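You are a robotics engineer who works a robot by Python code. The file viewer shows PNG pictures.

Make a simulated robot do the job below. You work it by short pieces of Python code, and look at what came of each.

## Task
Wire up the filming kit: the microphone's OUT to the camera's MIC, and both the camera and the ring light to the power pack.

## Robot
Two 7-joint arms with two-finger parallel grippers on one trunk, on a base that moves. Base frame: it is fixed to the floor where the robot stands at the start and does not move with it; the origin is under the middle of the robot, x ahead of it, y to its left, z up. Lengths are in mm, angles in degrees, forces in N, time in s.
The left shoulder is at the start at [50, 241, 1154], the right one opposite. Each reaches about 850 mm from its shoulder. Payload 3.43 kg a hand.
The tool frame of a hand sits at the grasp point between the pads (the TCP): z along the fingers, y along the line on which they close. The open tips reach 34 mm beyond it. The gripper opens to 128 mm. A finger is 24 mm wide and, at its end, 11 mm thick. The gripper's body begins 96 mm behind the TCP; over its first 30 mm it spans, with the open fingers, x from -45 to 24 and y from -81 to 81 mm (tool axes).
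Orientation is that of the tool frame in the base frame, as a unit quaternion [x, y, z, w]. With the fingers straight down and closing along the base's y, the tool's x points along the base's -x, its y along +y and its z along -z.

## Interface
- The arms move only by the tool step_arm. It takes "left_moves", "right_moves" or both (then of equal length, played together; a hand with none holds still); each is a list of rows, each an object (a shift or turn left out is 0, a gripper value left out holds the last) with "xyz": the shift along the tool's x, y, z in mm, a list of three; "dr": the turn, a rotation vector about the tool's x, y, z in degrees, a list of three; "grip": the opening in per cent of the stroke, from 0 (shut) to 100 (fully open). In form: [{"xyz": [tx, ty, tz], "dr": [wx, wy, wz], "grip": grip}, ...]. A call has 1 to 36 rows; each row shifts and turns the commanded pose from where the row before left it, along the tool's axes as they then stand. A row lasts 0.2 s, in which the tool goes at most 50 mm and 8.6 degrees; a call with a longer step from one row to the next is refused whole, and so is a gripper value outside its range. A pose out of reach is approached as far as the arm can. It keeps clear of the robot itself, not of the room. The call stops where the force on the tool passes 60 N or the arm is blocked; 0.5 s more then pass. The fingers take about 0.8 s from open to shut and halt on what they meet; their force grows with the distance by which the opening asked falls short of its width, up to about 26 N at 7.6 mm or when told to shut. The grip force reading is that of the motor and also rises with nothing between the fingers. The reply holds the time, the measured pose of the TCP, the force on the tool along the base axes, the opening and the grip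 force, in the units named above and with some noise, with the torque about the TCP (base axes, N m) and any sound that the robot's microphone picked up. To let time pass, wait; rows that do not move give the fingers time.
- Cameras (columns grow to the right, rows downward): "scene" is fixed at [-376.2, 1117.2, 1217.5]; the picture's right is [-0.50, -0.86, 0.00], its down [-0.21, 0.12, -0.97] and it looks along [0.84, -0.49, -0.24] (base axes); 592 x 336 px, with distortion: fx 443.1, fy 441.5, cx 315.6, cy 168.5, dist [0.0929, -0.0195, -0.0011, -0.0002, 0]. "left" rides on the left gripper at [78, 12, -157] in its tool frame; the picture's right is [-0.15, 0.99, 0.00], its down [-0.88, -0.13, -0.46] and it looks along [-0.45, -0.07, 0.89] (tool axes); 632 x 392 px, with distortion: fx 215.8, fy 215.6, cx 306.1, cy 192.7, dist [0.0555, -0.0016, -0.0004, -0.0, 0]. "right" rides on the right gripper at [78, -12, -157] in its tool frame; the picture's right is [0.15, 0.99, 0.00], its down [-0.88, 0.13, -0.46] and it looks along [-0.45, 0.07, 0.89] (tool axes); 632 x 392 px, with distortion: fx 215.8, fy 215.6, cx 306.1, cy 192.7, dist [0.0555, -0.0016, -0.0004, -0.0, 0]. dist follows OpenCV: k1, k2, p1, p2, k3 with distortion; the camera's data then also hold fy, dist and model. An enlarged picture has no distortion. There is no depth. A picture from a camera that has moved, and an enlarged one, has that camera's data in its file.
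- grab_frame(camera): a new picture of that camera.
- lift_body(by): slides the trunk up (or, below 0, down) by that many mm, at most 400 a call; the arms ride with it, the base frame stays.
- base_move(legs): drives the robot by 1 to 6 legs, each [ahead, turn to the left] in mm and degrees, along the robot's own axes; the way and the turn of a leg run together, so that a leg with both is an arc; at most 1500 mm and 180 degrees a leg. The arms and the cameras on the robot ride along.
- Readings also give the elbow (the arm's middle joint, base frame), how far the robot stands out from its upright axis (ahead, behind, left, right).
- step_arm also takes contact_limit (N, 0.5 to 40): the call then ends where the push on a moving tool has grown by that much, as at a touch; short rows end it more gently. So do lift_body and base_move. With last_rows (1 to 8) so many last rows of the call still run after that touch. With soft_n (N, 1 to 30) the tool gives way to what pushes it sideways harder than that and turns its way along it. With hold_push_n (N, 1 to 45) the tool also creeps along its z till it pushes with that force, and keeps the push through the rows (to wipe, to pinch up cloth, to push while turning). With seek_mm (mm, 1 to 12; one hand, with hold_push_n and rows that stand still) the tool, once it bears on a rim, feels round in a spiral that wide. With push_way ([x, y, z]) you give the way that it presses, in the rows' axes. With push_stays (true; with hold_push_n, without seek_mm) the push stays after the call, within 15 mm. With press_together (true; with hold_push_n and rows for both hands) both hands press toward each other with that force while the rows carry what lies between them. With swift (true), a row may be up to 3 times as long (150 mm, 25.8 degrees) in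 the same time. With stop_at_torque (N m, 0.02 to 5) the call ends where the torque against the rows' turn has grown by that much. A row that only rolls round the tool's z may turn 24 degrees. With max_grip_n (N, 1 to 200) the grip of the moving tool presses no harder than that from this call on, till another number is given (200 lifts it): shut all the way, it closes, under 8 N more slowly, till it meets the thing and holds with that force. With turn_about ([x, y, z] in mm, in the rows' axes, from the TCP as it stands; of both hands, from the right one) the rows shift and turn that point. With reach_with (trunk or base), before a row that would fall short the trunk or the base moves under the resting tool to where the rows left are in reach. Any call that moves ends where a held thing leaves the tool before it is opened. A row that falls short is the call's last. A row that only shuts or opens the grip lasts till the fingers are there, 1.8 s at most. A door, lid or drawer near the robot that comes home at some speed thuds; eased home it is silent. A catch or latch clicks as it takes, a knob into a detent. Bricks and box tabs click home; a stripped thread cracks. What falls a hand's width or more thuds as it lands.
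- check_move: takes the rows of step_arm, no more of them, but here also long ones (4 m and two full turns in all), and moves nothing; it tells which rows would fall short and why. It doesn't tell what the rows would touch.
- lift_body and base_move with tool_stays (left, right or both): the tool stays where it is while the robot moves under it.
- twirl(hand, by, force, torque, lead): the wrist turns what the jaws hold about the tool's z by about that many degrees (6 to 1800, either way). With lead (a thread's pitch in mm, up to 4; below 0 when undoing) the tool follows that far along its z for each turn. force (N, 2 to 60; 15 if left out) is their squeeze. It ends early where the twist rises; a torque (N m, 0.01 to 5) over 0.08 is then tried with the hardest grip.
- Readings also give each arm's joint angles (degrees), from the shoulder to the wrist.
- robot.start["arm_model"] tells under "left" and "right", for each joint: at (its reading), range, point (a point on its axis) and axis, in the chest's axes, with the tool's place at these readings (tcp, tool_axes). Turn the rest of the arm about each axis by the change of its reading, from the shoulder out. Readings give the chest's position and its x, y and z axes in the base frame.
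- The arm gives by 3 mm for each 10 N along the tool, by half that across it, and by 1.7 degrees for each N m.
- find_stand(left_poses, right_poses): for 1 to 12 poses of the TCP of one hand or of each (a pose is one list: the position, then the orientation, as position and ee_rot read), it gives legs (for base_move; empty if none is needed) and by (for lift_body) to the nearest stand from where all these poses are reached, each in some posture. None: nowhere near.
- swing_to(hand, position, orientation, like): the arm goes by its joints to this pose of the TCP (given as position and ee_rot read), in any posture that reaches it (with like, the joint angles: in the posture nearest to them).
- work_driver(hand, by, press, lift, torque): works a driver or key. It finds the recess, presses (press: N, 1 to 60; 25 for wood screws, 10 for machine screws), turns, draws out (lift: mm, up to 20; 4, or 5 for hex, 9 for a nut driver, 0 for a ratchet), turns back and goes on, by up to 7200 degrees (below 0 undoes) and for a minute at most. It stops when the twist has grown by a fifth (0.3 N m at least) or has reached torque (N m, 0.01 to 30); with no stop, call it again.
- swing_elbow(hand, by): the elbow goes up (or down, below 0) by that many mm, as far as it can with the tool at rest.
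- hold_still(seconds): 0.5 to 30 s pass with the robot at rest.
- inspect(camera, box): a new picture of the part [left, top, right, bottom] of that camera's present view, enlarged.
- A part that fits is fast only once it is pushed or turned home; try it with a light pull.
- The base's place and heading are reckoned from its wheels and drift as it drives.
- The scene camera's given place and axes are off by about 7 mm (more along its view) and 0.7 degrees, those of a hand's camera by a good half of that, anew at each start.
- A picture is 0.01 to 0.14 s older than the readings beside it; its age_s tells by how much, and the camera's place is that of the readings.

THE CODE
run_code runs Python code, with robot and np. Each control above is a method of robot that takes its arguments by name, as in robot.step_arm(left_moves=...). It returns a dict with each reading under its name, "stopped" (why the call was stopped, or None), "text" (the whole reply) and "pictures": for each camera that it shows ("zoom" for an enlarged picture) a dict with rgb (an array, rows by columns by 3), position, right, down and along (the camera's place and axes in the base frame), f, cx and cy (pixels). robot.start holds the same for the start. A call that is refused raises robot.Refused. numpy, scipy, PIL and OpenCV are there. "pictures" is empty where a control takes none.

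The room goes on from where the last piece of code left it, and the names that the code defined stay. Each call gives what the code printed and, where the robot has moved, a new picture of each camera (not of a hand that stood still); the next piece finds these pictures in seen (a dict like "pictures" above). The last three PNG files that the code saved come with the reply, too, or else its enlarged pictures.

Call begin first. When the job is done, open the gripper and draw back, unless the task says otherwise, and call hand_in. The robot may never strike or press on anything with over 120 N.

Request:
begin()

```text
The code runs in /workdir/runs/start0.
time_s: 0.0
left_position: [300.8, 322.1, 1114.3]
left_ee_rot: [0.0, 1.0, 0.0, 0.001]
left_contact_force: [0.2, 0.2, 0.1]
left_torque: [0.02, -0.01, -0.01]
left_grip_width: 127.8
left_grip_force: 0.2
left_joint angles: [0.4, 119.0, 27.5, 122.5, -50.8, 94.8, -138.5]
left_elbow: [67.4, 507.8, 1312.0]
right_position: [304.1, 10.2, 1062.2]
right_ee_rot: [-0.001, 1.0, 0.0, -0.001]
right_contact_force: [-0.6, 0.8, 0.0]
right_torque: [-0.05, 0.0, 0.0]
right_grip_width: 127.9
right_grip_force: 0.0
right_joint angles: [105.7, 11.3, -77.0, 109.3, -69.8, 99.5, -78.5]
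right_elbow: [347.3, -285.3, 1243.3]
trunk travel left (down, up): [-325.0, 76.0]
robot x, y, heading: [1.4, 2.0, 0.1]
stands out: [408.0, 280.0, 582.0, 340.0]
chest position: [-0.0, 0.3, 1154.5]
chest axes: [[1.0, 0.0, 0.0], [0.0, 1.0, 0.0], [0.0, 0.0, 1.0]]
at 0 s; pictures: scene, right, left
```

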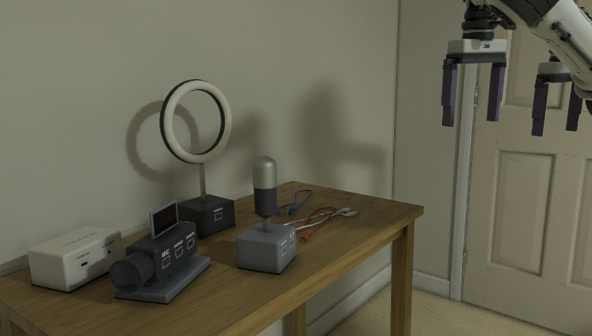

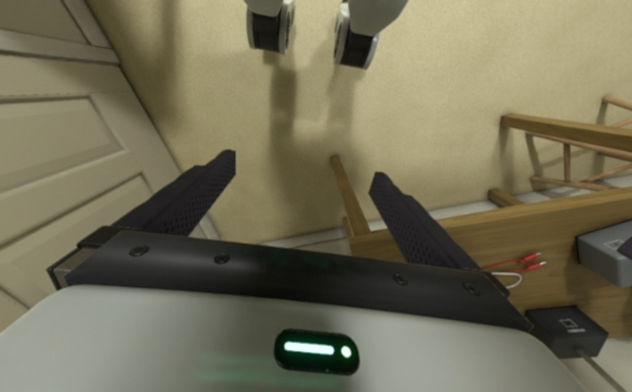

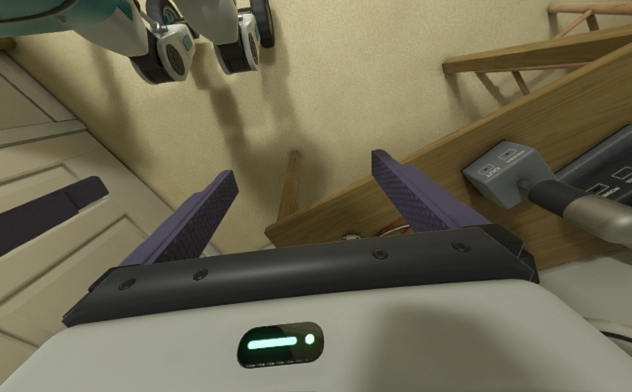

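```python
import json
print(robot.start.keys())
for k,v in robot.start.items():
    if k not in ('pictures','text'): print(k, v)
for c,p in robot.start['pictures'].items():
    print(c,{k:v for k,v in p.items() if k!='rgb'})
from PIL import Image
def save(p,name): Image.fromarray(p['rgb']).save(name)
r=robot.inspect(camera='scene',box=[10,190,230,320]); save(r['pictures']['zoom'],'a.png'); print(r['text']); print({k:v for k,v in r['pictures']['zoom'].items() if k!='rgb'}, r['pictures']['zoom']['rgb'].shape)
r=robot.inspect(camera='scene',box=[220,170,400,280]); save(r['pictures']['zoom'],'b.png')
r=robot.inspect(camera='scene',box=[130,170,260,260]); save(r['pictures']['zoom'],'c.png')
```

```text
dict_keys(['stopped', 'text', 'time_s', 'left_position', 'left_ee_rot', 'left_contact_force', 'left_torque', 'left_grip_width', 'left_grip_force', 'left_joint angles', 'left_elbow', 'right_position', 'right_ee_rot', 'right_contact_force', 'right_torque', 'right_grip_width', 'right_grip_force', 'right_joint angles', 'right_elbow', 'trunk travel left (down, up)', 'robot x, y, heading', 'stands out', 'chest position', 'chest axes', 'pictures', 'arm_model'])
stopped None
time_s 0.0
left_position [300.8, 322.1, 1114.3]
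left_ee_rot [0.0, 1.0, 0.0, 0.001]
left_contact_force [0.2, 0.2, 0.1]
left_torque [0.02, -0.01, -0.01]
left_grip_width 127.8
left_grip_force 0.2
left_joint angles [0.4, 119.0, 27.5, 122.5, -50.8, 94.8, -138.5]
left_elbow [67.4, 507.8, 1312.0]
right_position [304.1, 10.2, 1062.2]
right_ee_rot [-0.001, 1.0, 0.0, -0.001]
right_contact_force [-0.6, 0.8, 0.0]
right_torque [-0.05, 0.0, 0.0]
right_grip_width 127.9
right_grip_force 0.0
right_joint angles [105.7, 11.3, -77.0, 109.3, -69.8, 99.5, -78.5]
right_elbow [347.3, -285.3, 1243.3]
trunk travel left (down, up) [-325.0, 76.0]
robot x, y, heading [1.4, 2.0, 0.1]
stands out [408.0, 280.0, 582.0, 340.0]
chest position [-0.0, 0.3, 1154.5]
chest axes [[1.0, 0.0, 0.0], [0.0, 1.0, 0.0], [0.0, 0.0, 1.0]]
arm_model {'left': {'at': [0.36, 119.03, 27.53, 122.54, -50.83, 94.83, -138.54], 'range': [[-66.0, 170.0], [-23.0, 147.0], [-147.0, 147.0], [2.0, 144.0], [-164.0, 164.0], [-115.0, 115.0], [-172.0, 172.0]], 'point': [[50.0, 176.8, 0.0], [50.0, 241.2, 0.0], [49.7, 322.5, 45.1], [66.7, 507.7, 158.6], [147.9, 456.7, 179.3], [300.3, 322.2, 196.5], [300.3, 322.2, 141.5]], 'axis': [[0.0, -1.0, 0.0], [1.0, 0.0, 0.0063], [0.003, -0.8743, -0.4853], [0.467, 0.4304, -0.7724], [-0.7471, 0.6594, -0.0843], [0.6617, 0.7498, 0.0002], [-0.0003, 0.0, 1.0]], 'slides': [False, False, False, False, False, False, False], 'tcp': [300.4, 322.2, -39.5], 'tool_axes': [[-1.0, -0.0004, -0.0003], [-0.0004, 1.0, 0.0], [0.0003, 0.0, -1.0]]}, 'right': {'at': [105.73, 11.31, -76.96, 109.32, -69.83, 99.55, -78.51], 'range': [[-66.0, 170.0], [-23.0, 147.0], [-147.0, 147.0], [2.0, 144.0], [-164.0, 164.0], [-115.0, 115.0], [-172.0, 172.0]], 'point': [[50.0, -176.7, 0.0], [50.0, -241.1, 0.0], [137.8, -259.4, 24.7], [345.0, -282.9, 87.8], [344.8, -187.5, 110.5], [304.8, 9.7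, 144.4], [304.8, 9.7, 89.4]], 'axis': [[0.0, -1.0, 0.0], [0.2711, 0.0, -0.9625], [0.9438, -0.1962, 0.2659], [-0.3068, -0.2212, 0.9257], [-0.1964, 0.9664, 0.1658], [-0.98, -0.1991, 0.0001], [-0.0001, 0.0, -1.0]], 'slides': [False, False, False, False, False, False, False], 'tcp': [304.7, 9.7, -91.6], 'tool_axes': [[-1.0, 0.0, 0.0001], [0.0, 1.0, 0.0], [-0.0001, 0.0, -1.0]]}}
scene {'position': array([-376.2, 1117.2, 1217.5]), 'right': array([-0.5036, -0.864 ,  0.    ]), 'down': array([-0.2067,  0.1205, -0.971 ]), 'along': array([ 0.8389, -0.4889, -0.2392]), 'f': 443.1, 'cx': 315.6, 'cy': 168.5, 'fy': 441.5, 'dist': array([ 0.0929, -0.0195, -0.0011, -0.0002,  0.    ]), 'model': 'radial', 'age_s': 0.078}
right {'position': array([ 227.2,   -2.1, 1219.5]), 'right': array([-1.472e-01,  9.891e-01,  5.000e-04]), 'down': array([0.8817, 0.131 , 0.4532]), 'along': array([ 0.4482,  0.0672, -0.8914]), 'f': 215.8, 'cx': 306.1, 'cy': 192.7, 'fy': 215.6, 'dist': array([ 0.0555, -0.0016, -0.0004, -0.    ,  0.    ]), 'model': 'radial', 'age_s': 0.031}
left {'position': array([ 221.9,  335.3, 1272.3]), 'right': array([ 0.147 ,  0.9892, -0.0022]), 'down': array([ 0.8809, -0.1298,  0.4552]), 'along': array([ 0.4501, -0.0689, -0.8903]), 'f': 215.8, 'cx': 306.1, 'cy': 192.7, 'fy': 215.6, 'dist': array([ 0.0555, -0.0016, -0.0004, -0.    ,  0.    ]), 'model': 'radial', 'age_s': 0.041}
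2.59 times; it has an f, cx and cy of its own
{'position': array([-376.2, 1117.2, 1217.5]), 'right': array([-0.5036, -0.864 ,  0.    ]), 'down': array([-0.2067,  0.1205, -0.971 ]), 'along': array([ 0.8389, -0.4889, -0.2392]), 'f': 1148.0, 'cx': 786.9, 'cy': -54.5, 'age_s': 0.078} (335, 592, 3)
at 0 s; pictures: a.png, b.png, c.png
```

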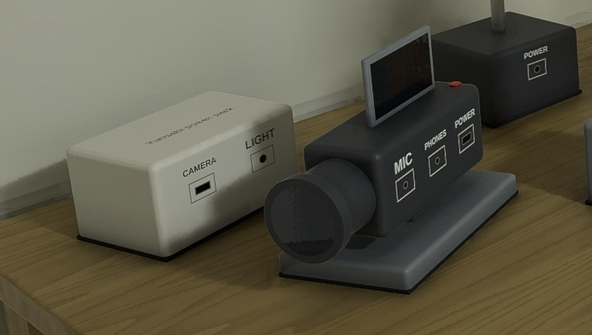

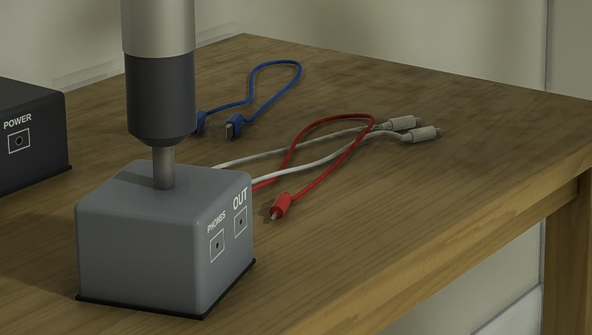

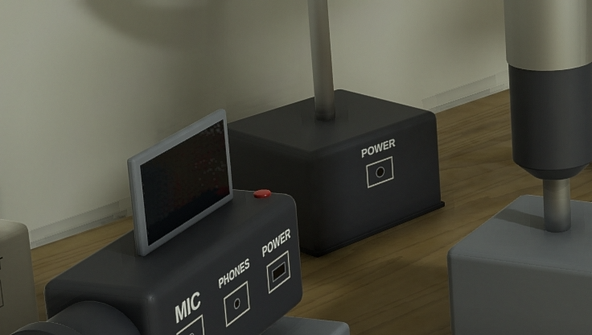

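```python
import cv2, time
from scipy.spatial.transform import Rotation as Rot, Slerp
np.set_printoptions(precision=2,suppress=True,linewidth=160)
def ray(p,u,v):
    f=p['f']; fy=p.get('fy',f)
    K=np.array([[f,0,p['cx']],[0,fy,p['cy']],[0,0,1.]])
    d=p.get('dist',None)
    if d is not None:
        xy=cv2.undistortPoints(np.array([[[u,v]]],float),K,np.array(d,float))[0,0]
    else: xy=[(u-p['cx'])/f,(v-p['cy'])/fy]
    r=xy[0]*np.array(p['right'])+xy[1]*np.array(p['down'])+np.array(p['along'])
    return np.array(p['position'],float), r/np.linalg.norm(r)
def proj(p,X):
    X=np.atleast_2d(np.array(X,float))-p['position']
    c=np.stack([X@p['right'],X@p['down'],X@p['along']],1)
    f=p['f']; fy=p.get('fy',f)
    K=np.array([[f,0,p['cx']],[0,fy,p['cy']],[0,0,1.]])
    d=p.get('dist',np.zeros(5))
    return cv2.projectPoints(c,np.zeros(3),np.zeros(3),K,np.array(d,float))[0][:,0,:].squeeze()
def tri(*obs):
    A=np.zeros((3,3));b=np.zeros(3);rs=[]
    for p,u,v in obs:
        o,d=ray(p,u,v);M=np.eye(3)-np.outer(d,d);A+=M;b+=M@o;rs.append((o,M))
    X=np.linalg.solve(A,b)
    return X,[round(float(np.linalg.norm(M@(X-o))),1) for o,M in rs]
def onz(p,u,v,z):
    o,d=ray(p,u,v);return o+d*(z-o[2])/d[2]
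def onplane(p,u,v,P,n):
    o,d=ray(p,u,v);return o+d*((np.array(P)-o)@n)/(d@n)
S0=robot.start['pictures']
print(tri((S0['scene'],423,207),(S0['left'],265,228),(S0['right'],350,238)))
print('mic out',tri((S0['scene'],292,237),(S0['left'],488,172)))
for z in (750,):
  for n,(u,v) in dict(c1=(423,207),c2=(294,181),edge=(230,335),back=(0,278),mic1=(238,268),mic2=(279,274),mic3=(296,256),pk1=(31,285),pk2=(68,292),cam1=(116,298),cam2=(167,304),cam3=(210,266),l1=(200,238),l2=(236,226),blue=(291,212),red=(303,242),wh=(352,213)).items():
    print(n,onz(S0['scene'],u,v,z))
```

```text
(array([576.29, 167.91, 768.21]), [11.5, 6.2, 6.2])
mic out (array([455.7 , 692.7 , 827.45]), [1.4, 1.4])
c1 [634.92 124.74 750.  ]
c2 [1127.14  339.96  750.  ]
edge [292.02 899.37 750.  ]
back [ 749.74 1246.09  750.  ]
mic1 [524.98 798.11 750.  ]
mic2 [450.38 730.06 750.  ]
mic3 [513.44 654.07 750.  ]
pk1 [ 678.59 1190.85  750.  ]
pk2 [ 604.92 1128.35  750.  ]
cam1 [ 527.89 1050.2   750.  ]
cam2 [451.46 969.92 750.  ]
cam3 [568.04 849.76 750.  ]
l1 [744.25 822.43 750.  ]
l2 [778.76 709.17 750.  ]
blue [805.83 517.98 750.  ]
red [579.6  598.51 750.  ]
wh [701.5  357.38 750.  ]
at 0 s; pictures: none, as the robot has not moved
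```

```python
r=robot.inspect(camera='left',box=[430,100,632,260]); save(r['pictures']['zoom'],'a.png')
r=robot.inspect(camera='right',box=[450,180,632,370]); save(r['pictures']['zoom'],'b.png')
for z in (770,785):
  print(z)
  for n,(u,v) in dict(c1=(423,207),c2=(294,181),edge=(230,324),back=(0,278),mic1=(238,268),mic2=(279,274),mic3=(296,256),pk1=(31,285),pk2=(68,292),cam1=(116,298),cam2=(167,304),cam3=(210,266),l1=(200,238),l2=(236,226),blue=(291,212),red=(303,242),wh=(352,213)).items():
    print(n,onz(S0['scene'],u,v,z))
  print(onz(S0['left'],274,238,z),onz(S0['left'],450,152,z),onz(S0['left'],630,62,z))
  print(onz(S0['right'],352,247,z),onz(S0['right'],630,205,z))
```

```text
770
c1 [591.66 167.2  770.  ]
c2 [1062.83  373.21  770.  ]
edge [293.32 898.17 770.  ]
back [ 701.57 1240.57  770.  ]
mic1 [486.43 811.76 770.  ]
mic2 [415.02 746.62 770.  ]
mic3 [475.38 673.88 770.  ]
pk1 [ 633.46 1187.7   770.  ]
pk2 [ 562.95 1127.88  770.  ]
cam1 [ 489.21 1053.07  770.  ]
cam2 [416.06 976.22 770.  ]
cam3 [527.64 861.21 770.  ]
l1 [696.32 835.04 770.  ]
l2 [729.35 726.62 770.  ]
blue [755.26 543.61 770.  ]
red [538.71 620.7  770.  ]
wh [655.39 389.89 770.  ]
[609.24 181.88 770.  ] [419.46 643.44 770.  ] [296.15 924.24 770.  ]
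[595.86 176.59 770.  ] [379.35 737.29 770.  ]
785
c1 [559.22 199.04 785.  ]
c2 [1014.59  398.15  785.  ]
edge [270.88 905.51 785.  ]
back [ 665.45 1236.44  785.  ]
mic1 [457.52 822.   785.  ]
mic2 [388.5  759.04 785.  ]
mic3 [446.84 688.74 785.  ]
pk1 [ 599.62 1185.34  785.  ]
pk2 [ 531.47 1127.52  785.  ]
cam1 [ 460.2  1055.22  785.  ]
cam2 [389.5  980.95 785.  ]
cam3 [497.34 869.79 785.  ]
l1 [660.37 844.5  785.  ]
l2 [692.29 739.71 785.  ]
blue [717.33 562.84 785.  ]
red [508.04 637.34 785.  ]
wh [620.81 414.27 785.  ]
[597.67 186.46 785.  ] [413.56 634.23 785.  ] [293.94 906.66 785.  ]
[583.55 170.62 785.  ] [374.27 712.61 785.  ]
at 0 s; pictures: a.png, b.png
```

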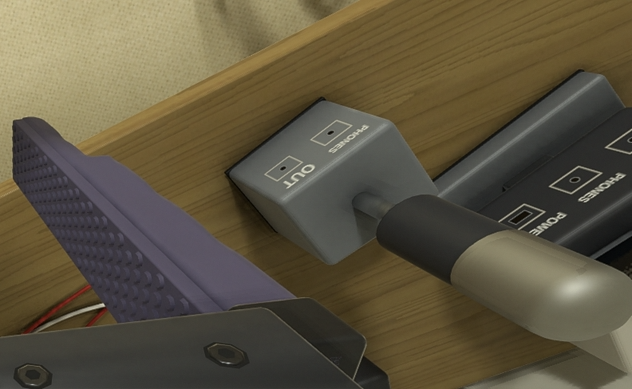

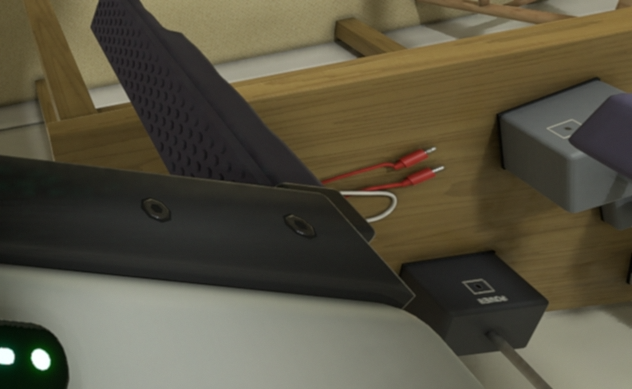

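```python
for uv in [(445,65),(549,10),(296,152),(400,0),(500,0),(170,70),(237,65)]: print(uv,onz(S0['left'],*uv,0))
for uv in [(503,120),(603,100),(535,185),(335,156),(270,45),(355,60)]: print(uv,onz(S0['right'],*uv,0))
ST={}
def upd(r):
    global ST
    ST.update({k:v for k,v in r.items() if k not in('pictures','text')})
    return r
upd(robot.start)
def pose(h): return np.array(ST[h+'_position'],float), Rot.from_quat(ST[h+'_ee_rot'])
def rows_to(p0,R0,p1,R1,smm=40,sdeg=7,n=None):
    ang=np.degrees((R0.inv()*R1).magnitude())
    if n is None: n=max(1,int(np.ceil(max(np.linalg.norm(p1-p0)/smm,ang/sdeg))))
    sl=Slerp([0,1],Rot.concatenate([R0,R1]))
    rows=[];pp,RR=p0,R0
    for i in range(1,n+1):
        p=p0+(p1-p0)*i/n;R=sl(i/n)
        rows.append({'xyz':[float(x) for x in RR.inv().apply(p-pp)],'dr':[float(x) for x in np.degrees((RR.inv()*R).as_rotvec())]})
        pp,RR=p,R
    return rows
p,R=pose('left')
R1=Rot.from_euler('z',80,degrees=True)*R
rows=rows_to(p,R,p,R1)
print(robot.check_move(left_moves=rows)['text'])
```

```text
(445, 65) [ 265.25 1018.27    0.  ]
(549, 10) [ 137.29 1411.57    0.  ]
(296, 152) [583.45 217.12   0.  ]
(400, 0) [-15.94 784.87  -0.  ]
(500, 0) [  62.52 1202.55    0.  ]
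(170, 70) [  84.98 -334.36    0.  ]
(237, 65) [105.83   0.74   0.  ]
(503, 120) [ 269.82 1041.28    0.  ]
(603, 100) [ 131.6 1437.4    0. ]
(535, 185) [ 591.44 1421.41    0.  ]
(335, 156) [578.44 220.91   0.  ]
(270, 45) [ 108.56 -187.42    0.  ]
(355, 60) [106.98 215.31   0.  ]
every row is in reach
at 0 s; pictures: scene
```

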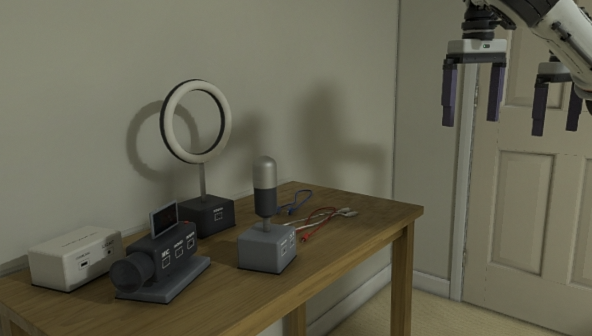

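```python
r=upd(robot.step_arm(left_moves=rows)); print(r['text'])
```

```text
time_s: 2.9
left_position: [300.5, 323.8, 1113.4]
left_ee_rot: [-0.644, 0.765, 0.003, -0.001]
left_contact_force: [-0.2, -0.2, 0.1]
left_torque: [0.03, 0.0, 0.02]
left_grip_width: 127.8
left_grip_force: 0.1
left_joint angles: [8.3, 132.8, 12.3, 122.3, -43.0, 84.1, -68.7]
left_elbow: [38.4, 466.8, 1366.0]
right_position: [304.2, 10.1, 1062.2]
right_ee_rot: [-0.001, 1.0, 0.0, -0.001]
right_contact_force: [-0.1, 0.3, 0.2]
right_torque: [-0.01, 0.0, 0.01]
right_grip_width: 127.9
right_grip_force: 0.0
right_joint angles: [105.8, 11.3, -76.9, 109.3, -69.8, 99.6, -78.5]
right_elbow: [347.5, -280.8, 1239.1]
left joints allow a turn about the tool's z of: [120.0, -250.0]
trunk travel left (down, up): [-325.0, 76.0]
robot x, y, heading: [1.4, 2.0, 0.1]
stands out: [407.0, 280.0, 540.0, 340.0]
chest position: [0.5, -0.2, 1152.5]
chest axes: [[1.0, 0.0, 0.0], [0.0, 1.0, 0.0001], [0.0, -0.0001, 1.0]]
at 3 s; pictures: scene, left
```

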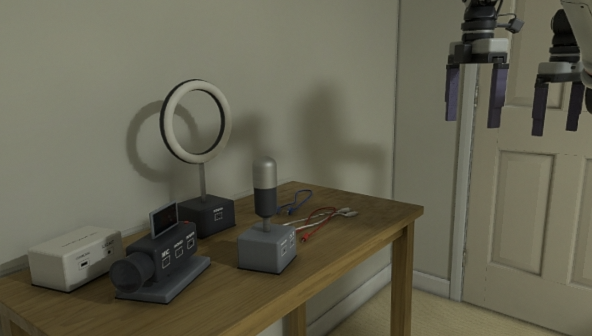

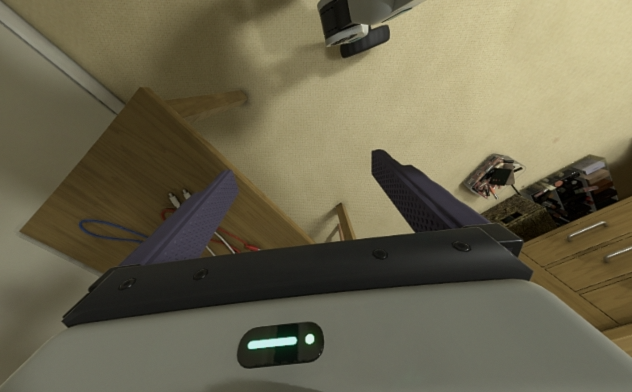

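```python
P=seen['left']
for uv in [(462,183),(495,153),(524,167),(485,200),(530,190),(595,155),(485,215),(525,240),(625,200),(345,200),(245,97)]: print(uv,onz(P,*uv,0))
for uv in [(141,87),(20,231),(313,244),(178,195),(85,225)]: print(uv,onz(P,*uv,770))
print(tri((P,141,87),(S0['scene'],423,207),(S0['left'],265,228),(S0['right'],350,238)))
print(tri((P,20,231),(S0['scene'],294,181)))
p,R=pose('left')
r=upd(robot.step_arm(left_moves=rows_to(p,R,np.array([280,300,1150.]),Rot.from_quat([0,1,0,0])),right_moves=rows_to(*pose('right'),np.array([300,-100,1150.]),Rot.from_quat([0,1,0,0]),n=12))); print(r['text'])
```

```text
(462, 183) [-484.18 1114.35    0.  ]
(495, 153) [-658.44  969.44    0.  ]
(524, 167) [-817.84 1115.74    0.  ]
(485, 200) [-619.14 1288.38    0.  ]
(530, 190) [-867.91 1294.43    0.  ]
(595, 155) [-1159.49  1157.71     0.  ]
(485, 215) [-622.9  1411.97    0.  ]
(525, 240) [-880.64 1715.81    0.  ]
(625, 200) [-1382.23  1539.02     0.  ]
(345, 200) [ 241.88 1004.28    0.  ]
(245, 97) [602.71 223.49   0.  ]
(141, 87) [593.37 161.72 770.  ]
(20, 231) [1098.65  364.93  770.  ]
(313, 244) [386.97 661.63 770.  ]
(178, 195) [666.99 395.97 770.  ]
(85, 225) [941.23 400.01 770.  ]
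(array([581.46, 165.67, 768.31]), [11.4, 9.0, 8.8, 10.3])
(array([1091.91,  362.02,  767.1 ]), [6.4, 6.4])
time_s: 5.7
left_position: [279.9, 299.0, 1151.5]
left_ee_rot: [0.0, 1.0, 0.001, 0.004]
left_contact_force: [0.5, 0.8, 0.9]
left_torque: [-0.01, 0.02, 0.03]
left_grip_width: 127.8
left_grip_force: 0.0
left_joint angles: [2.0, 122.1, 34.0, 121.9, -43.9, 98.0, -135.0]
left_elbow: [61.5, 495.8, 1329.1]
right_position: [298.5, -101.6, 1151.8]
right_ee_rot: [-0.001, 1.0, 0.001, -0.001]
right_contact_force: [0.9, -0.7, 0.1]
right_torque: [0.0, -0.01, -0.01]
right_grip_width: 127.9
right_grip_force: 0.0
right_joint angles: [121.6, 31.9, -77.0, 113.2, -52.4, 104.4, -90.6]
right_elbow: [279.1, -391.0, 1301.1]
left joints allow a turn about the tool's z of: [40.0, -320.0]
right joints allow a turn about the tool's z of: [290.0, -90.0]
trunk travel left (down, up): [-325.0, 76.0]
robot x, y, heading: [1.4, 2.0, 0.1]
stands out: [355.0, 280.0, 572.0, 451.0]
chest position: [1.0, 0.1, 1154.4]
chest axes: [[1.0, 0.0, -0.0001], [0.0, 1.0, 0.0], [0.0001, 0.0, 1.0]]
at 6 s; pictures: scene, right, left
```

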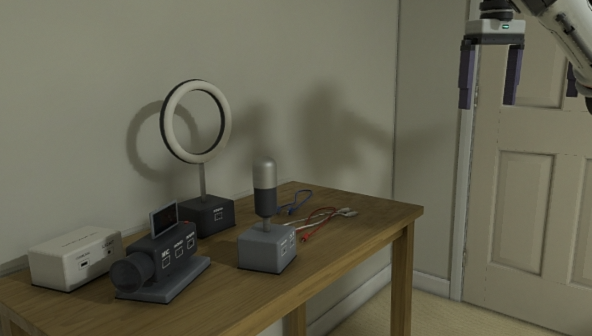

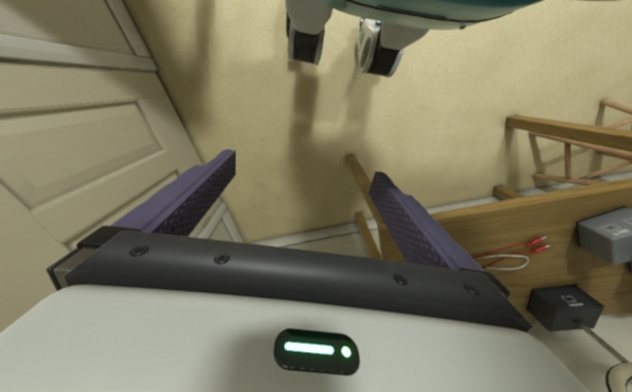

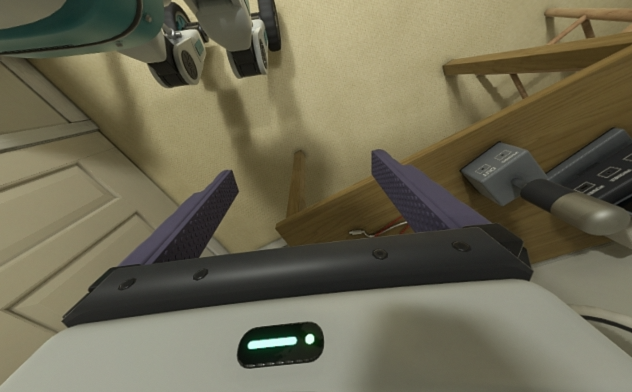

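```python
r=upd(robot.base_move(legs=[[0,90],[520,0],[0,-67]])); print(r['text'])
```

```text
time_s: 15.6
left_position: [113.9, 932.0, 1151.2]
left_ee_rot: [-0.214, 0.977, 0.0, 0.002]
left_contact_force: [-0.3, -0.7, 0.7]
left_torque: [0.0, 0.0, 0.0]
left_grip_width: 127.8
left_grip_force: 0.1
left_joint angles: [1.9, 122.2, 34.0, 121.8, -43.8, 98.2, -135.2]
left_elbow: [-169.8, 1019.3, 1331.4]
right_position: [299.0, 576.7, 1151.2]
right_ee_rot: [-0.216, 0.976, 0.0, 0.0]
right_contact_force: [0.1, -0.1, 0.9]
right_torque: [-0.01, 0.0, -0.02]
right_grip_width: 127.9
right_grip_force: 0.1
right_joint angles: [121.5, 32.0, -76.8, 113.4, -52.5, 104.4, -90.5]
right_elbow: [404.8, 306.6, 1301.0]
trunk travel left (down, up): [-325.0, 76.0]
robot x, y, heading: [-10.8, 543.1, 24.9]
stands out: [354.0, 280.0, 572.0, 452.0]
chest position: [-14.5, 543.0, 1153.8]
chest axes: [[0.9072, 0.4207, 0.0001], [-0.4207, 0.9072, -0.0002], [-0.0001, 0.0002, 1.0]]
at 16 s; pictures: scene, right, left
```

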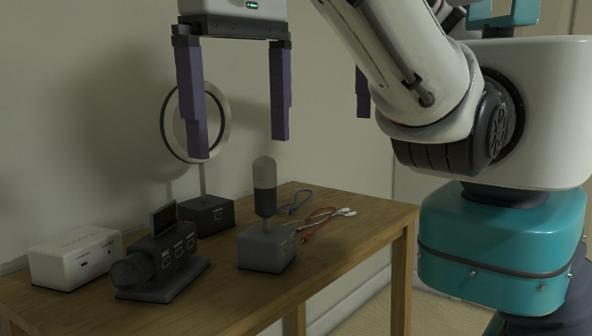

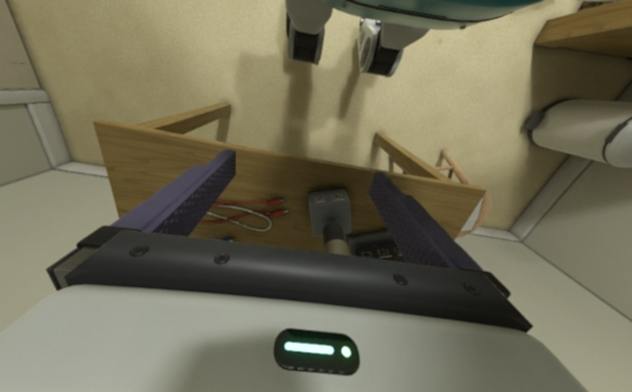

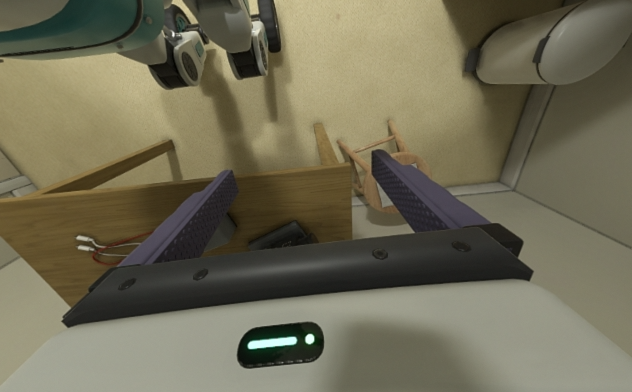

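```python
RW=Rot.from_euler('z',23,degrees=True); OW=np.array([600,175,0.])
def toW(p): return RW.inv().apply(np.array(p,float)-OW)
def toB(p): return RW.apply(np.array(p,float))+OW
def wp(h):
    p,R=pose(h); return toW(p),RW.inv()*R
def wf(h): return RW.inv().apply(ST[h+'_contact_force'])
def wpic(p,flip=False):
    q=dict(p); q['position']=toW(p['position'])
    for k in('right','down','along'): q[k]=RW.inv().apply(np.array(p[k],float))
    if flip:
        H,Wd=p['rgb'].shape[:2]
        q['rgb']=np.ascontiguousarray(p['rgb'][::-1,::-1]); q['right']=-q['right']; q['down']=-q['down']; q['cx']=Wd-1-p['cx']; q['cy']=H-1-p['cy']
        if 'dist' in p: q['dist']=np.array(p['dist'])*[1,1,-1,-1,1]
    return q
RD=Rot.from_quat([0,1,0,0])
def ori(yaw=0,tilt=0,roll=0):
    return Rot.from_euler('z',yaw,degrees=True)*Rot.from_euler('y',-tilt,degrees=True)*RD*Rot.from_euler('z',roll,degrees=True)
def rep(hs=('left','right')):
    for h in hs:
        p,R=wp(h); M=R.as_matrix()
        print(h,'p',p,'z',M[:,2].round(3),'y',M[:,1].round(3),'F',wf(h),'grip',ST[h+'_grip_width'],ST[h+'_grip_force'],'j',ST[h+'_joint angles'],'elb',toW(ST[h+'_elbow']))
def plan(h,pts,smm=40,sdeg=7):
    p,R=wp(h); rows=[]
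    for p1,R1 in pts:
        p1=p if p1 is None else np.array(p1,float); R1=R if R1 is None else R1
        rows+=rows_to(p,R,p1,R1,smm,sdeg); p,R=p1,R1
    return rows
def chk(h,*pts):
    r=robot.check_move(**{h+'_moves':plan(h,pts,150,25)}); print(h,r['text']); return r
def go(h,*pts,smm=40,sdeg=7,grip=None,quiet=False,**kw):
    rows=plan(h,pts,smm,sdeg)
    if grip is not None: rows[0]['grip']=grip
    for i in range(0,len(rows),36):
        r=upd(robot.step_arm(**{h+'_moves':rows[i:i+36]},**kw))
        if r['stopped']: print('STOPPED',r['stopped']); break
    extra=[l for l in r['text'].split('\n') if not any(l.startswith(k) for k in ('time_s','left_','right_','trunk travel','robot x','stands out','chest','left joints','right joints'))]
    if extra: print('NOTE',extra)
    if not quiet: rep([h])
    return r
def shot(cam,name=None,flip=None):
    p=robot.grab_frame(camera=cam)['pictures'][cam]
    if flip is None: flip=p['down'][2]>0
    q=wpic(p,flip)
    if name: save(q,name)
    return q
def zoom(cam,box,name=None,flip=None):
    p=robot.inspect(camera=cam,box=[int(round(b)) for b in box])['pictures']['zoom']
    if flip is None: flip=p['down'][2]>0
    q=wpic(p,flip)
    if name: save(q,name)
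    return q
rep(); print(toW(ST['chest position']))
chk('right',([50,330,1050],ori(0,15)))
chk('left',([0,800,1050],ori(0,25)))
chk('left',([0,800,1050],ori(0,25,-179)))
```

```text
left p [-151.67  886.76 1151.2 ] z [ 0. -0. -1.] y [-0.03  1.   -0.  ] F [-0.55 -0.53  0.7 ] grip 127.8 0.1 j [1.9, 122.2, 34.0, 121.8, -43.8, 98.2, -135.2] elb [-378.71 1077.97 1331.4 ]
right p [-120.12  487.38 1151.2 ] z [ 0.  0. -1.] y [-0.03  1.    0.  ] F [ 0.05 -0.13  0.9 ] grip 127.9 0.1 j [121.5, 32.0, -76.8, 113.4, -52.5, 104.4, -90.5] elb [-128.26  197.41 1301.  ]
[-421.86  578.85 1153.8 ]
right every row is in reach
left every row is in reach
left every row is in reach
at 16 s; pictures: scene
```

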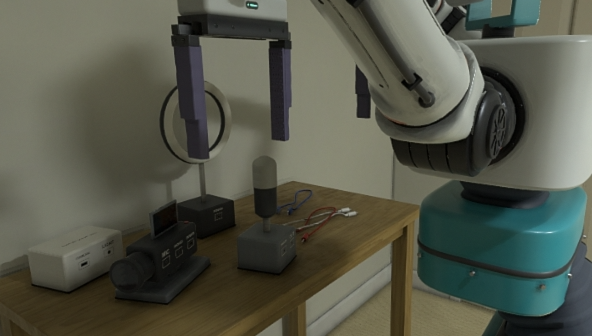

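```python
go('right',([50,330,1150],ori(0,15)),([120,310,960],ori(0,15)))
go('left',([60,800,1040],ori(0,30)))
A1=shot('right','a.png'); B1=shot('left','b.png')
```

```text
right p [121.83 309.28 960.2 ] z [ 0.26  0.   -0.97] y [-0.  1.  0.] F [ 1.21  0.03 -0.1 ] grip 127.9 0.0 j [100.7, 54.2, -97.8, 98.8, -94.4, 79.6, -133.1] elb [-161.18  102.96 1188.1 ]
left p [  59.01  798.3  1037.8 ] z [ 0.5   0.   -0.86] y [-0.  1.  0.] F [0.08 0.95 0.2 ] grip 127.8 0.0 j [-36.6, 137.7, 44.7, 121.4, -89.1, 55.8, -109.8] elb [-233.53 1023.29 1337.9 ]
at 20 s; pictures: scene, right, left, a.png, b.png
```

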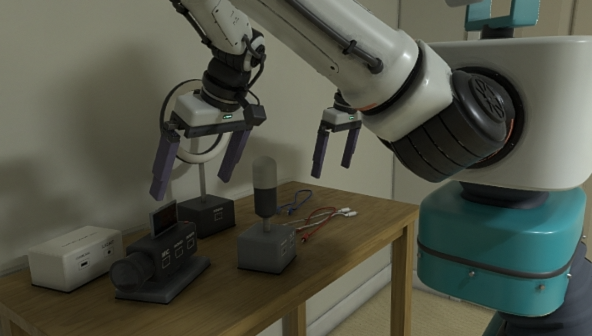

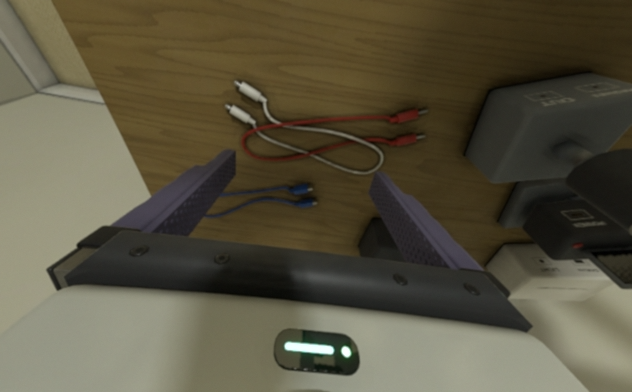

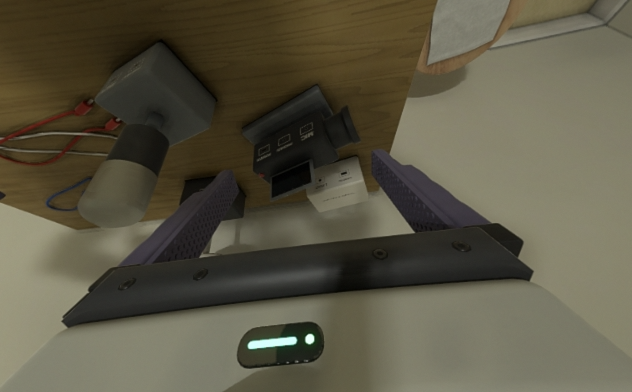

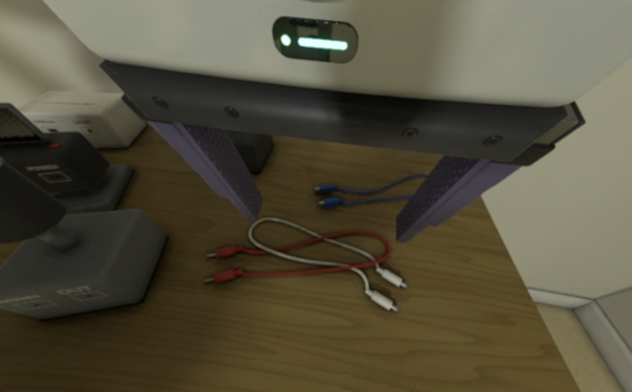

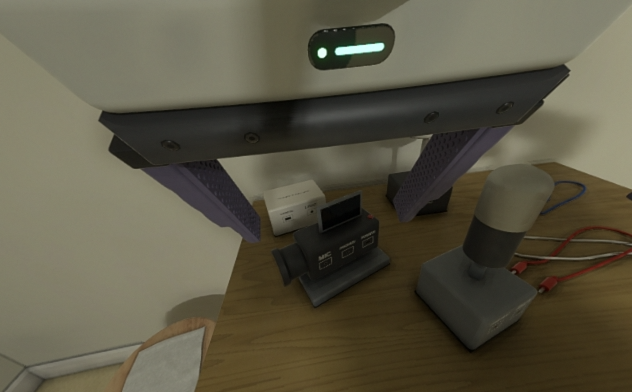

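```python
def zf(cam,box,name=None):
    # box given in flipped-picture coordinates
    l,t,r_,b=box
    return zoom(cam,[632-r_,392-b,632-l,392-t],name,True)
Z1=zf('right',[190,170,430,320],'a.png')
Z2=zf('left',[250,170,410,310],'b.png')
Z3=zf('right',[340,245,430,320],'c.png')
```

```text
at 20 s; pictures: a.png, b.png, c.png
```

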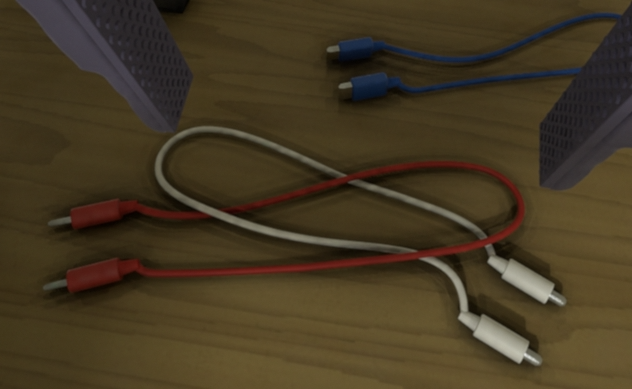

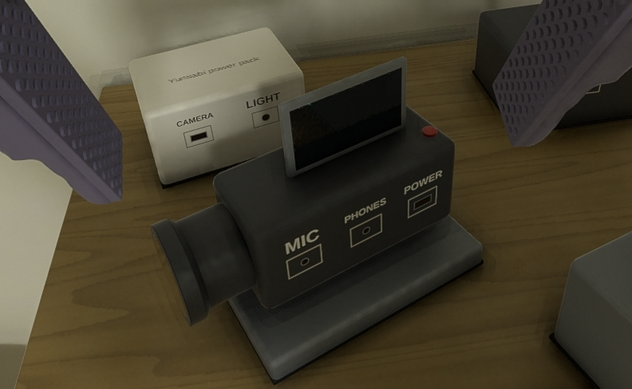

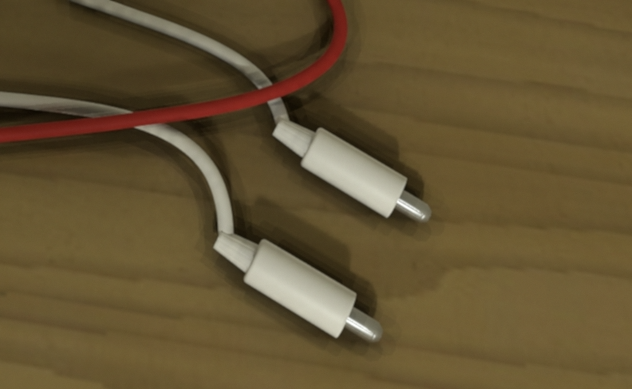

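```python
Z4=zf('right',[190,235,280,295],'a.png')
Z5=zf('right',[295,170,370,220],'b.png')
Z6=zf('right',[0,205,175,325],'c.png')
```

```text
at 20 s; pictures: a.png, b.png, c.png
```

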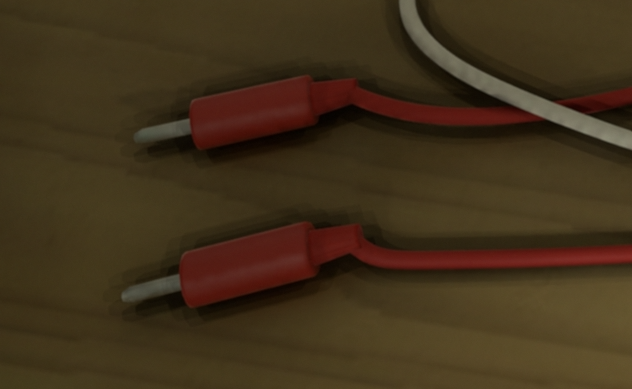

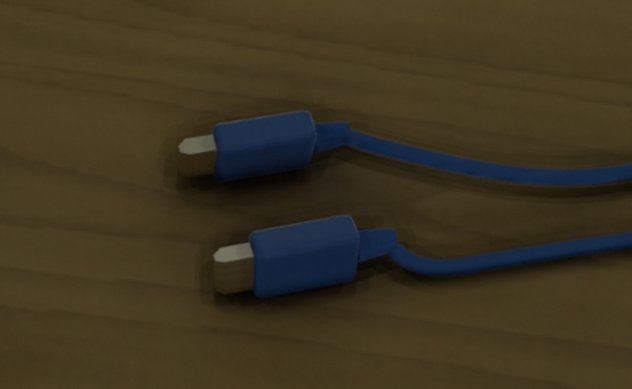

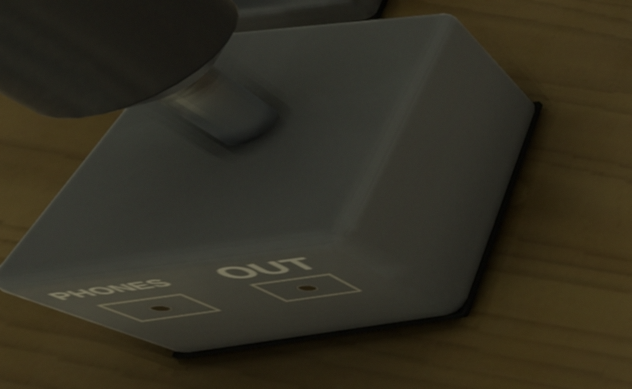

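```python
ZT=769
def show(n,X): print(n,np.round(X,1))
for n,uv in dict(camFL=(276,383),camFR=(483,262),pkFL=(163,188)).items(): show(n,onz(Z2,*uv,ZT))
for n,uv in dict(micFL=(471,351),micBL=(415,291)).items(): show(n,onz(B1,*uv,ZT))
for n,uv in dict(micFL=(175,357),micFR=(468,316),micBR=(541,103)).items(): show(n,onz(Z6,*uv,ZT))
for n,uv in dict(r1tip=(135,136),r1f=(192,125),r1b=(313,100),r1e=(353,92),r2tip=(122,297),r2f=(182,281),r2b=(315,247),r2e=(360,237)).items(): show(n,onz(Z4,*uv,ZT+6))
for n,uv in dict(b1tip=(180,157),b1f=(217,152),b1b=(314,139),b1e=(348,133),b2tip=(215,271),b2f=(253,264),b2b=(357,248),b2e=(394,241)).items(): show(n,onz(Z5,*uv,ZT+6))
for n,uv in dict(w1tip=(430,215),w1f=(398,198),w1b=(311,148),w1e=(278,129),w2tip=(381,335),w2f=(347,316),w2b=(254,261),w2e=(218,242)).items(): show(n,onz(Z3,*uv,ZT+6))
SC=wpic(S0['scene'])
def sc(u,v): return (SC,u,v)
Sa=dict(SC); Sa.pop('dist'); Sa.pop('fy'); Sa.update(f=1148.,cx=786.9,cy=-54.5)
for n,(a,b) in dict(MIC=((405,185),(305,262)),PH=((437,160),(366,230)),POW=((466,139),(423,202)),pCAM=((202,188),(199,136)),pLI=((263,158),(266,117))).items(): print(n,tri((Sa,*a),(Z2,*b)))
print(tri((Z2,423,202),(A1,54,176)),tri((Z2,266,117),(A1,88,130)))
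print(tri((Z6,308,288),(B1,517,309)))
```

```text
camFL [133.1 827.1 769. ]
camFR [199.9 667.2 769. ]
pkFL [330.6 911.6 769. ]
micFL [ 37.8 615.1 769. ]
micBL [133.8 646.1 769. ]
micFL [ 40.  639.6 769. ]
micFR [ 71.3 538.7 769. ]
micBR [170.3 571.3 769. ]
r1tip [142.8 490.2 775. ]
r1f [147.7 478.3 775. ]
r1b [158.8 452.5 775. ]
r1e [162.4 443.7 775. ]
r2tip [105.8 473.7 775. ]
r2f [111.2 462.4 775. ]
r2b [123.4 436.6 775. ]
r2e [127.2 427.4 775. ]
b1tip [313.2 351.3 775. ]
b1f [316.8 342.  775. ]
b1b [326.2 317.1 775. ]
b1e [330.2 308.4 775. ]
b2tip [275.7 335.7 775. ]
b2f [279.6 326.8 775. ]
b2b [289.4 301.6 775. ]
b2e [293.4 292.6 775. ]
w1tip [143.4 184.8 775. ]
w1f [146.8 193.3 775. ]
w1b [157.8 217.3 775. ]
w1e [162.1 226.8 775. ]
w2tip [109.4 200.9 775. ]
w2f [112.8 209.5 775. ]
w2b [123.1 233.9 775. ]
w2e [126.7 243.7 775. ]
MIC (array([154.81, 798.94, 848.79]), [1.6, 1.6])
PH (array([172.01, 758.39, 849.06]), [1.8, 1.8])
POW (array([190.68, 716.69, 846.89]), [1.7, 1.7])
pCAM (array([317.84, 868.02, 827.37]), [2.8, 2.8])
pLI (array([331.28, 811.2 , 827.89]), [2.7, 2.7])
(array([197.98, 716.71, 846.4 ]), [3.5, 3.5]) (array([342.04, 812.38, 826.56]), [2.8, 2.8])
(array([ 58.05, 554.55, 826.07]), [1.9, 1.9])
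at 20 s; pictures: none, as the robot has not moved
```

```python
VIEWS={'left':[], 'right':[]}
def campose(h,p):
    P,R=wp(h); C=np.stack([p['right'],p['down'],p['along']],1)
    return R.inv().apply(p['position']-P), (R.inv().as_matrix()@C)
for i in range(3):
    r=upd(robot.hold_still(seconds=0.5)); rep()
    p=wpic(robot.grab_frame(camera='right')['pictures']['right']); print(campose('right',p))
print(robot.grab_frame(camera='right').keys())
print(robot.grab_frame(camera='right')['text'])
print(robot.inspect(camera='right',box=[200,100,300,200]).keys())
for y in (60,113,-67,-114):
    chk('right',([120,310,960],ori(y/2,0)),([120,310,900],ori(y,0)))
```

```text
left p [  59.13  798.58 1037.9 ] z [ 0.5   0.   -0.86] y [-0.  1. -0.] F [-0.08 -0.18 -0.5 ] grip 127.8 0.0 j [-36.5, 137.5, 44.6, 121.5, -89.4, 55.7, -109.7] elb [-230.3  1026.05 1335.2 ]
right p [121.94 307.5  961.4 ] z [ 0.26  0.   -0.97] y [-0.  1.  0.] F [ 0.54 -0.77 -0.3 ] grip 127.9 0.1 j [100.7, 54.3, -97.8, 98.9, -94.5, 79.5, -133.1] elb [-161.18  102.96 1188.1 ]
(array([  77.46,  -10.72, -156.76]), array([[ 0.15, -0.88, -0.45],
       [ 0.99,  0.13,  0.07],
       [ 0.  , -0.46,  0.89]]))
left p [  59.26  798.63 1038.  ] z [ 0.5   0.   -0.86] y [-0.  1. -0.] F [-0.15  0.17 -0.4 ] grip 127.8 0.1 j [-36.5, 137.5, 44.6, 121.5, -89.4, 55.7, -109.7] elb [-230.3  1026.05 1335.2 ]
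right p [121.94 307.5  961.4 ] z [ 0.26  0.   -0.97] y [-0.  1.  0.] F [ 0.46  0.57 -0.2 ] grip 127.9 0.1 j [100.7, 54.3, -97.8, 98.9, -94.5, 79.5, -133.1] elb [-161.18  102.96 1188.1 ]
(array([  77.38,  -10.76, -156.73]), array([[ 0.15, -0.88, -0.45],
       [ 0.99,  0.13,  0.07],
       [ 0.  , -0.46,  0.89]]))
left p [  59.26  798.63 1038.  ] z [ 0.5   0.   -0.86] y [-0.  1. -0.] F [-0.51  0.33  0.2 ] grip 127.8 0.0 j [-36.5, 137.5, 44.6, 121.5, -89.3, 55.7, -109.7] elb [-230.3  1026.05 1335.2 ]
right p [121.94 307.5  961.4 ] z [ 0.26  0.   -0.97] y [-0.  1.  0.] F [-0.04  0.67 -0.3 ] grip 127.9 0.1 j [100.7, 54.3, -97.8, 98.9, -94.5, 79.5, -133.1] elb [-161.18  102.96 1188.1 ]
(array([  77.46,  -10.72, -156.76]), array([[ 0.15, -0.88, -0.45],
       [ 0.99,  0.13,  0.07],
       [ 0.  , -0.46,  0.89]]))
dict_keys(['stopped', 'text', 'taken', 'pictures'])
taken
dict_keys(['stopped', 'text', '3.93 times; it has an f, cx and cy of its own', 'pictures'])
right right hand would fall short: row 3, 4 (row 3: joint 7 at its end (1 is at the shoulder); short by 27.0 mm and 14.0 degrees; another posture of the arm reaches the last pose; with reach_with the robot looks for a place from which the rows are in reach)
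right right hand would fall short: row 2, 3, 4, 5, 6 (row 2: joint 7 at its end (1 is at the shoulder); short by 0.0 mm and 4.0 degrees; another posture of the arm reaches the last pose; with reach_with the robot looks for a place from which the rows are in reach)
right every row is in reach
right every row is in reach
at 22 s; pictures: scene, 038_zoom.png
```

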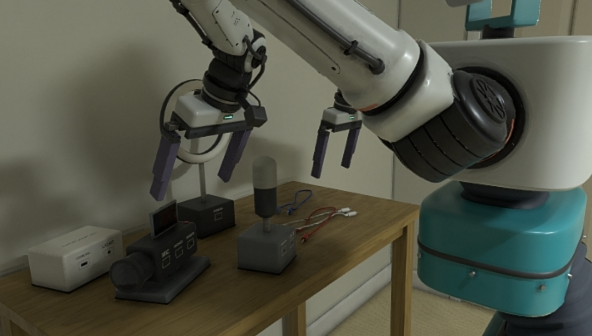

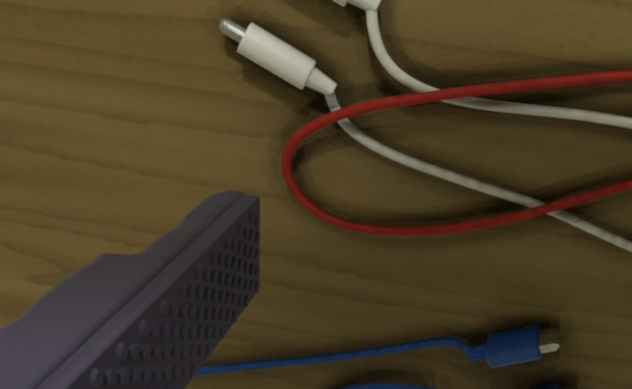

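```python
def mosaic(cam,box=(60,0,572,240),s=2.5):
    # undistorted high-res picture stitched from enlargements (raw orientation)
    l,t,r_,b=box; tw,th=int(632/s*0.9),int(392/s*0.9)
    base=wpic(robot.grab_frame(camera=cam)['pictures'][cam])
    F=base['f']*s; cx=(base['cx']-l)*s; cy=(base['cy']-t)*s
    Wd,H=int((r_-l)*s),int((b-t)*s); out=np.zeros((H,Wd,3),np.uint8); filled=np.zeros((H,Wd),bool)
    xs=np.linspace(l,r_-tw,max(1,int(np.ceil((r_-l-tw)/(tw*0.85)))+1)); ys=np.linspace(t,b-th,max(1,int(np.ceil((b-t-th)/(th*0.85)))+1))
    for x in xs:
        for y in ys:
            z=wpic(robot.inspect(camera=cam,box=[int(max(x,0)),int(max(y,0)),int(min(x+tw,632)),int(min(y+th,392))])['pictures']['zoom'])
            Kz=np.array([[z['f'],0,z['cx']],[0,z['f'],z['cy']],[0,0,1]]); Ko=np.array([[F,0,cx],[0,F,cy],[0,0,1]])
            Cz=np.stack([z['right'],z['down'],z['along']],1); Cb=np.stack([base['right'],base['down'],base['along']],1)
            Hm=Ko@np.linalg.inv(Cb)@Cz@np.linalg.inv(Kz)
            w=cv2.warpPerspective(z['rgb'],Hm,(Wd,H)); m=cv2.warpPerspective(np.full(z['rgb'].shape[:2],255,np.uint8),Hm,(Wd,H))==255
            m&=~filled; out[m]=w[m]; filled|=m
    q={k:base[k] for k in('position','right','down','along')}; q.update(rgb=out,f=F,cx=cx,cy=cy); q['tcp']=wp(cam)
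    return q
t0=time.time()
for pos,o in [([150,310,920],ori(0,0)),([150,300,900],ori(-50,0)),([170,300,900],ori(-100,5)),([150,300,880],ori(-140,0)),([120,280,900],ori(-30,25)),([130,330,880],ori(20,10))]:
    go('right',(pos,o),quiet=True); upd(robot.hold_still(seconds=0.6)); rep(['right'])
    m=mosaic('right'); VIEWS['right'].append(m); print(campose('right',m)[0],time.time()-t0)
save(VIEWS['right'][0],'a.png'); save(VIEWS['right'][2],'b.png'); save(VIEWS['right'][5],'c.png')
```

```text
right p [150.17 311.81 919.2 ] z [-0.  0. -1.] y [-0.  1.  0.] F [-1.02 -0.11  0.2 ] grip 127.9 0.0 j [95.1, 40.3, -98.4, 72.8, -84.7, 86.4, -146.2] elb [-109.75  161.42 1172.3 ]
[  77.9   -11.16 -157.31] 8.14932370185852
right p [149.79 301.44 900.1 ] z [ 0.01 -0.   -1.  ] y [0.77 0.64 0.  ] F [ 0.28 -0.12  0.  ] grip 127.9 0.1 j [93.2, 41.7, -98.9, 73.2, -86.1, 84.0, -96.6] elb [-114.55  155.74 1164.4 ]
[  76.95  -11.5  -157.41] 16.368221044540405
right p [169.54 299.35 899.  ] z [-0.02 -0.08 -1.  ] y [ 0.98 -0.17 -0.01] F [-0.29 -0.42  0.1 ] grip 127.9 0.0 j [94.0, 34.9, -101.5, 63.8, -86.5, 86.5, -49.8] elb [ -92.1   188.68 1169.8 ]
[  77.04  -10.55 -158.26] 24.70701289176941
right p [147.73 299.16 879.8 ] z [ 0.  0. -1.] y [ 0.64 -0.77  0.  ] F [ 0.01 -0.22 -0.4 ] grip 127.9 0.0 j [92.4, 41.5, -101.3, 72.7, -85.4, 81.2, -7.3] elb [-112.36  156.55 1160.7 ]
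[  78.1   -10.53 -158.68] 33.17359447479248
right p [121.42 279.91 899.6 ] z [ 0.36 -0.21 -0.91] y [0.5  0.87 0.  ] F [ 0.11 -0.26  0.1 ] grip 127.9 0.1 j [102.3, 52.7, -113.1, 105.7, -112.1, 73.6, -90.2] elb [-158.7  110.6 1188. ]
[  77.59  -11.28 -157.98] 43.26520252227783
right p [129.79 331.11 881.5 ] z [ 0.17  0.06 -0.98] y [-0.35  0.94 -0.  ] F [0.98 0.02 0.5 ] grip 127.9 0.1 j [98.8, 47.7, -109.7, 90.9, -88.5, 67.5, -155.5] elb [-135.94  129.4  1181.7 ]
[  78.38  -11.67 -155.94] 52.01732897758484
at 38 s; pictures: scene, right, a.png, b.png, c.png
```

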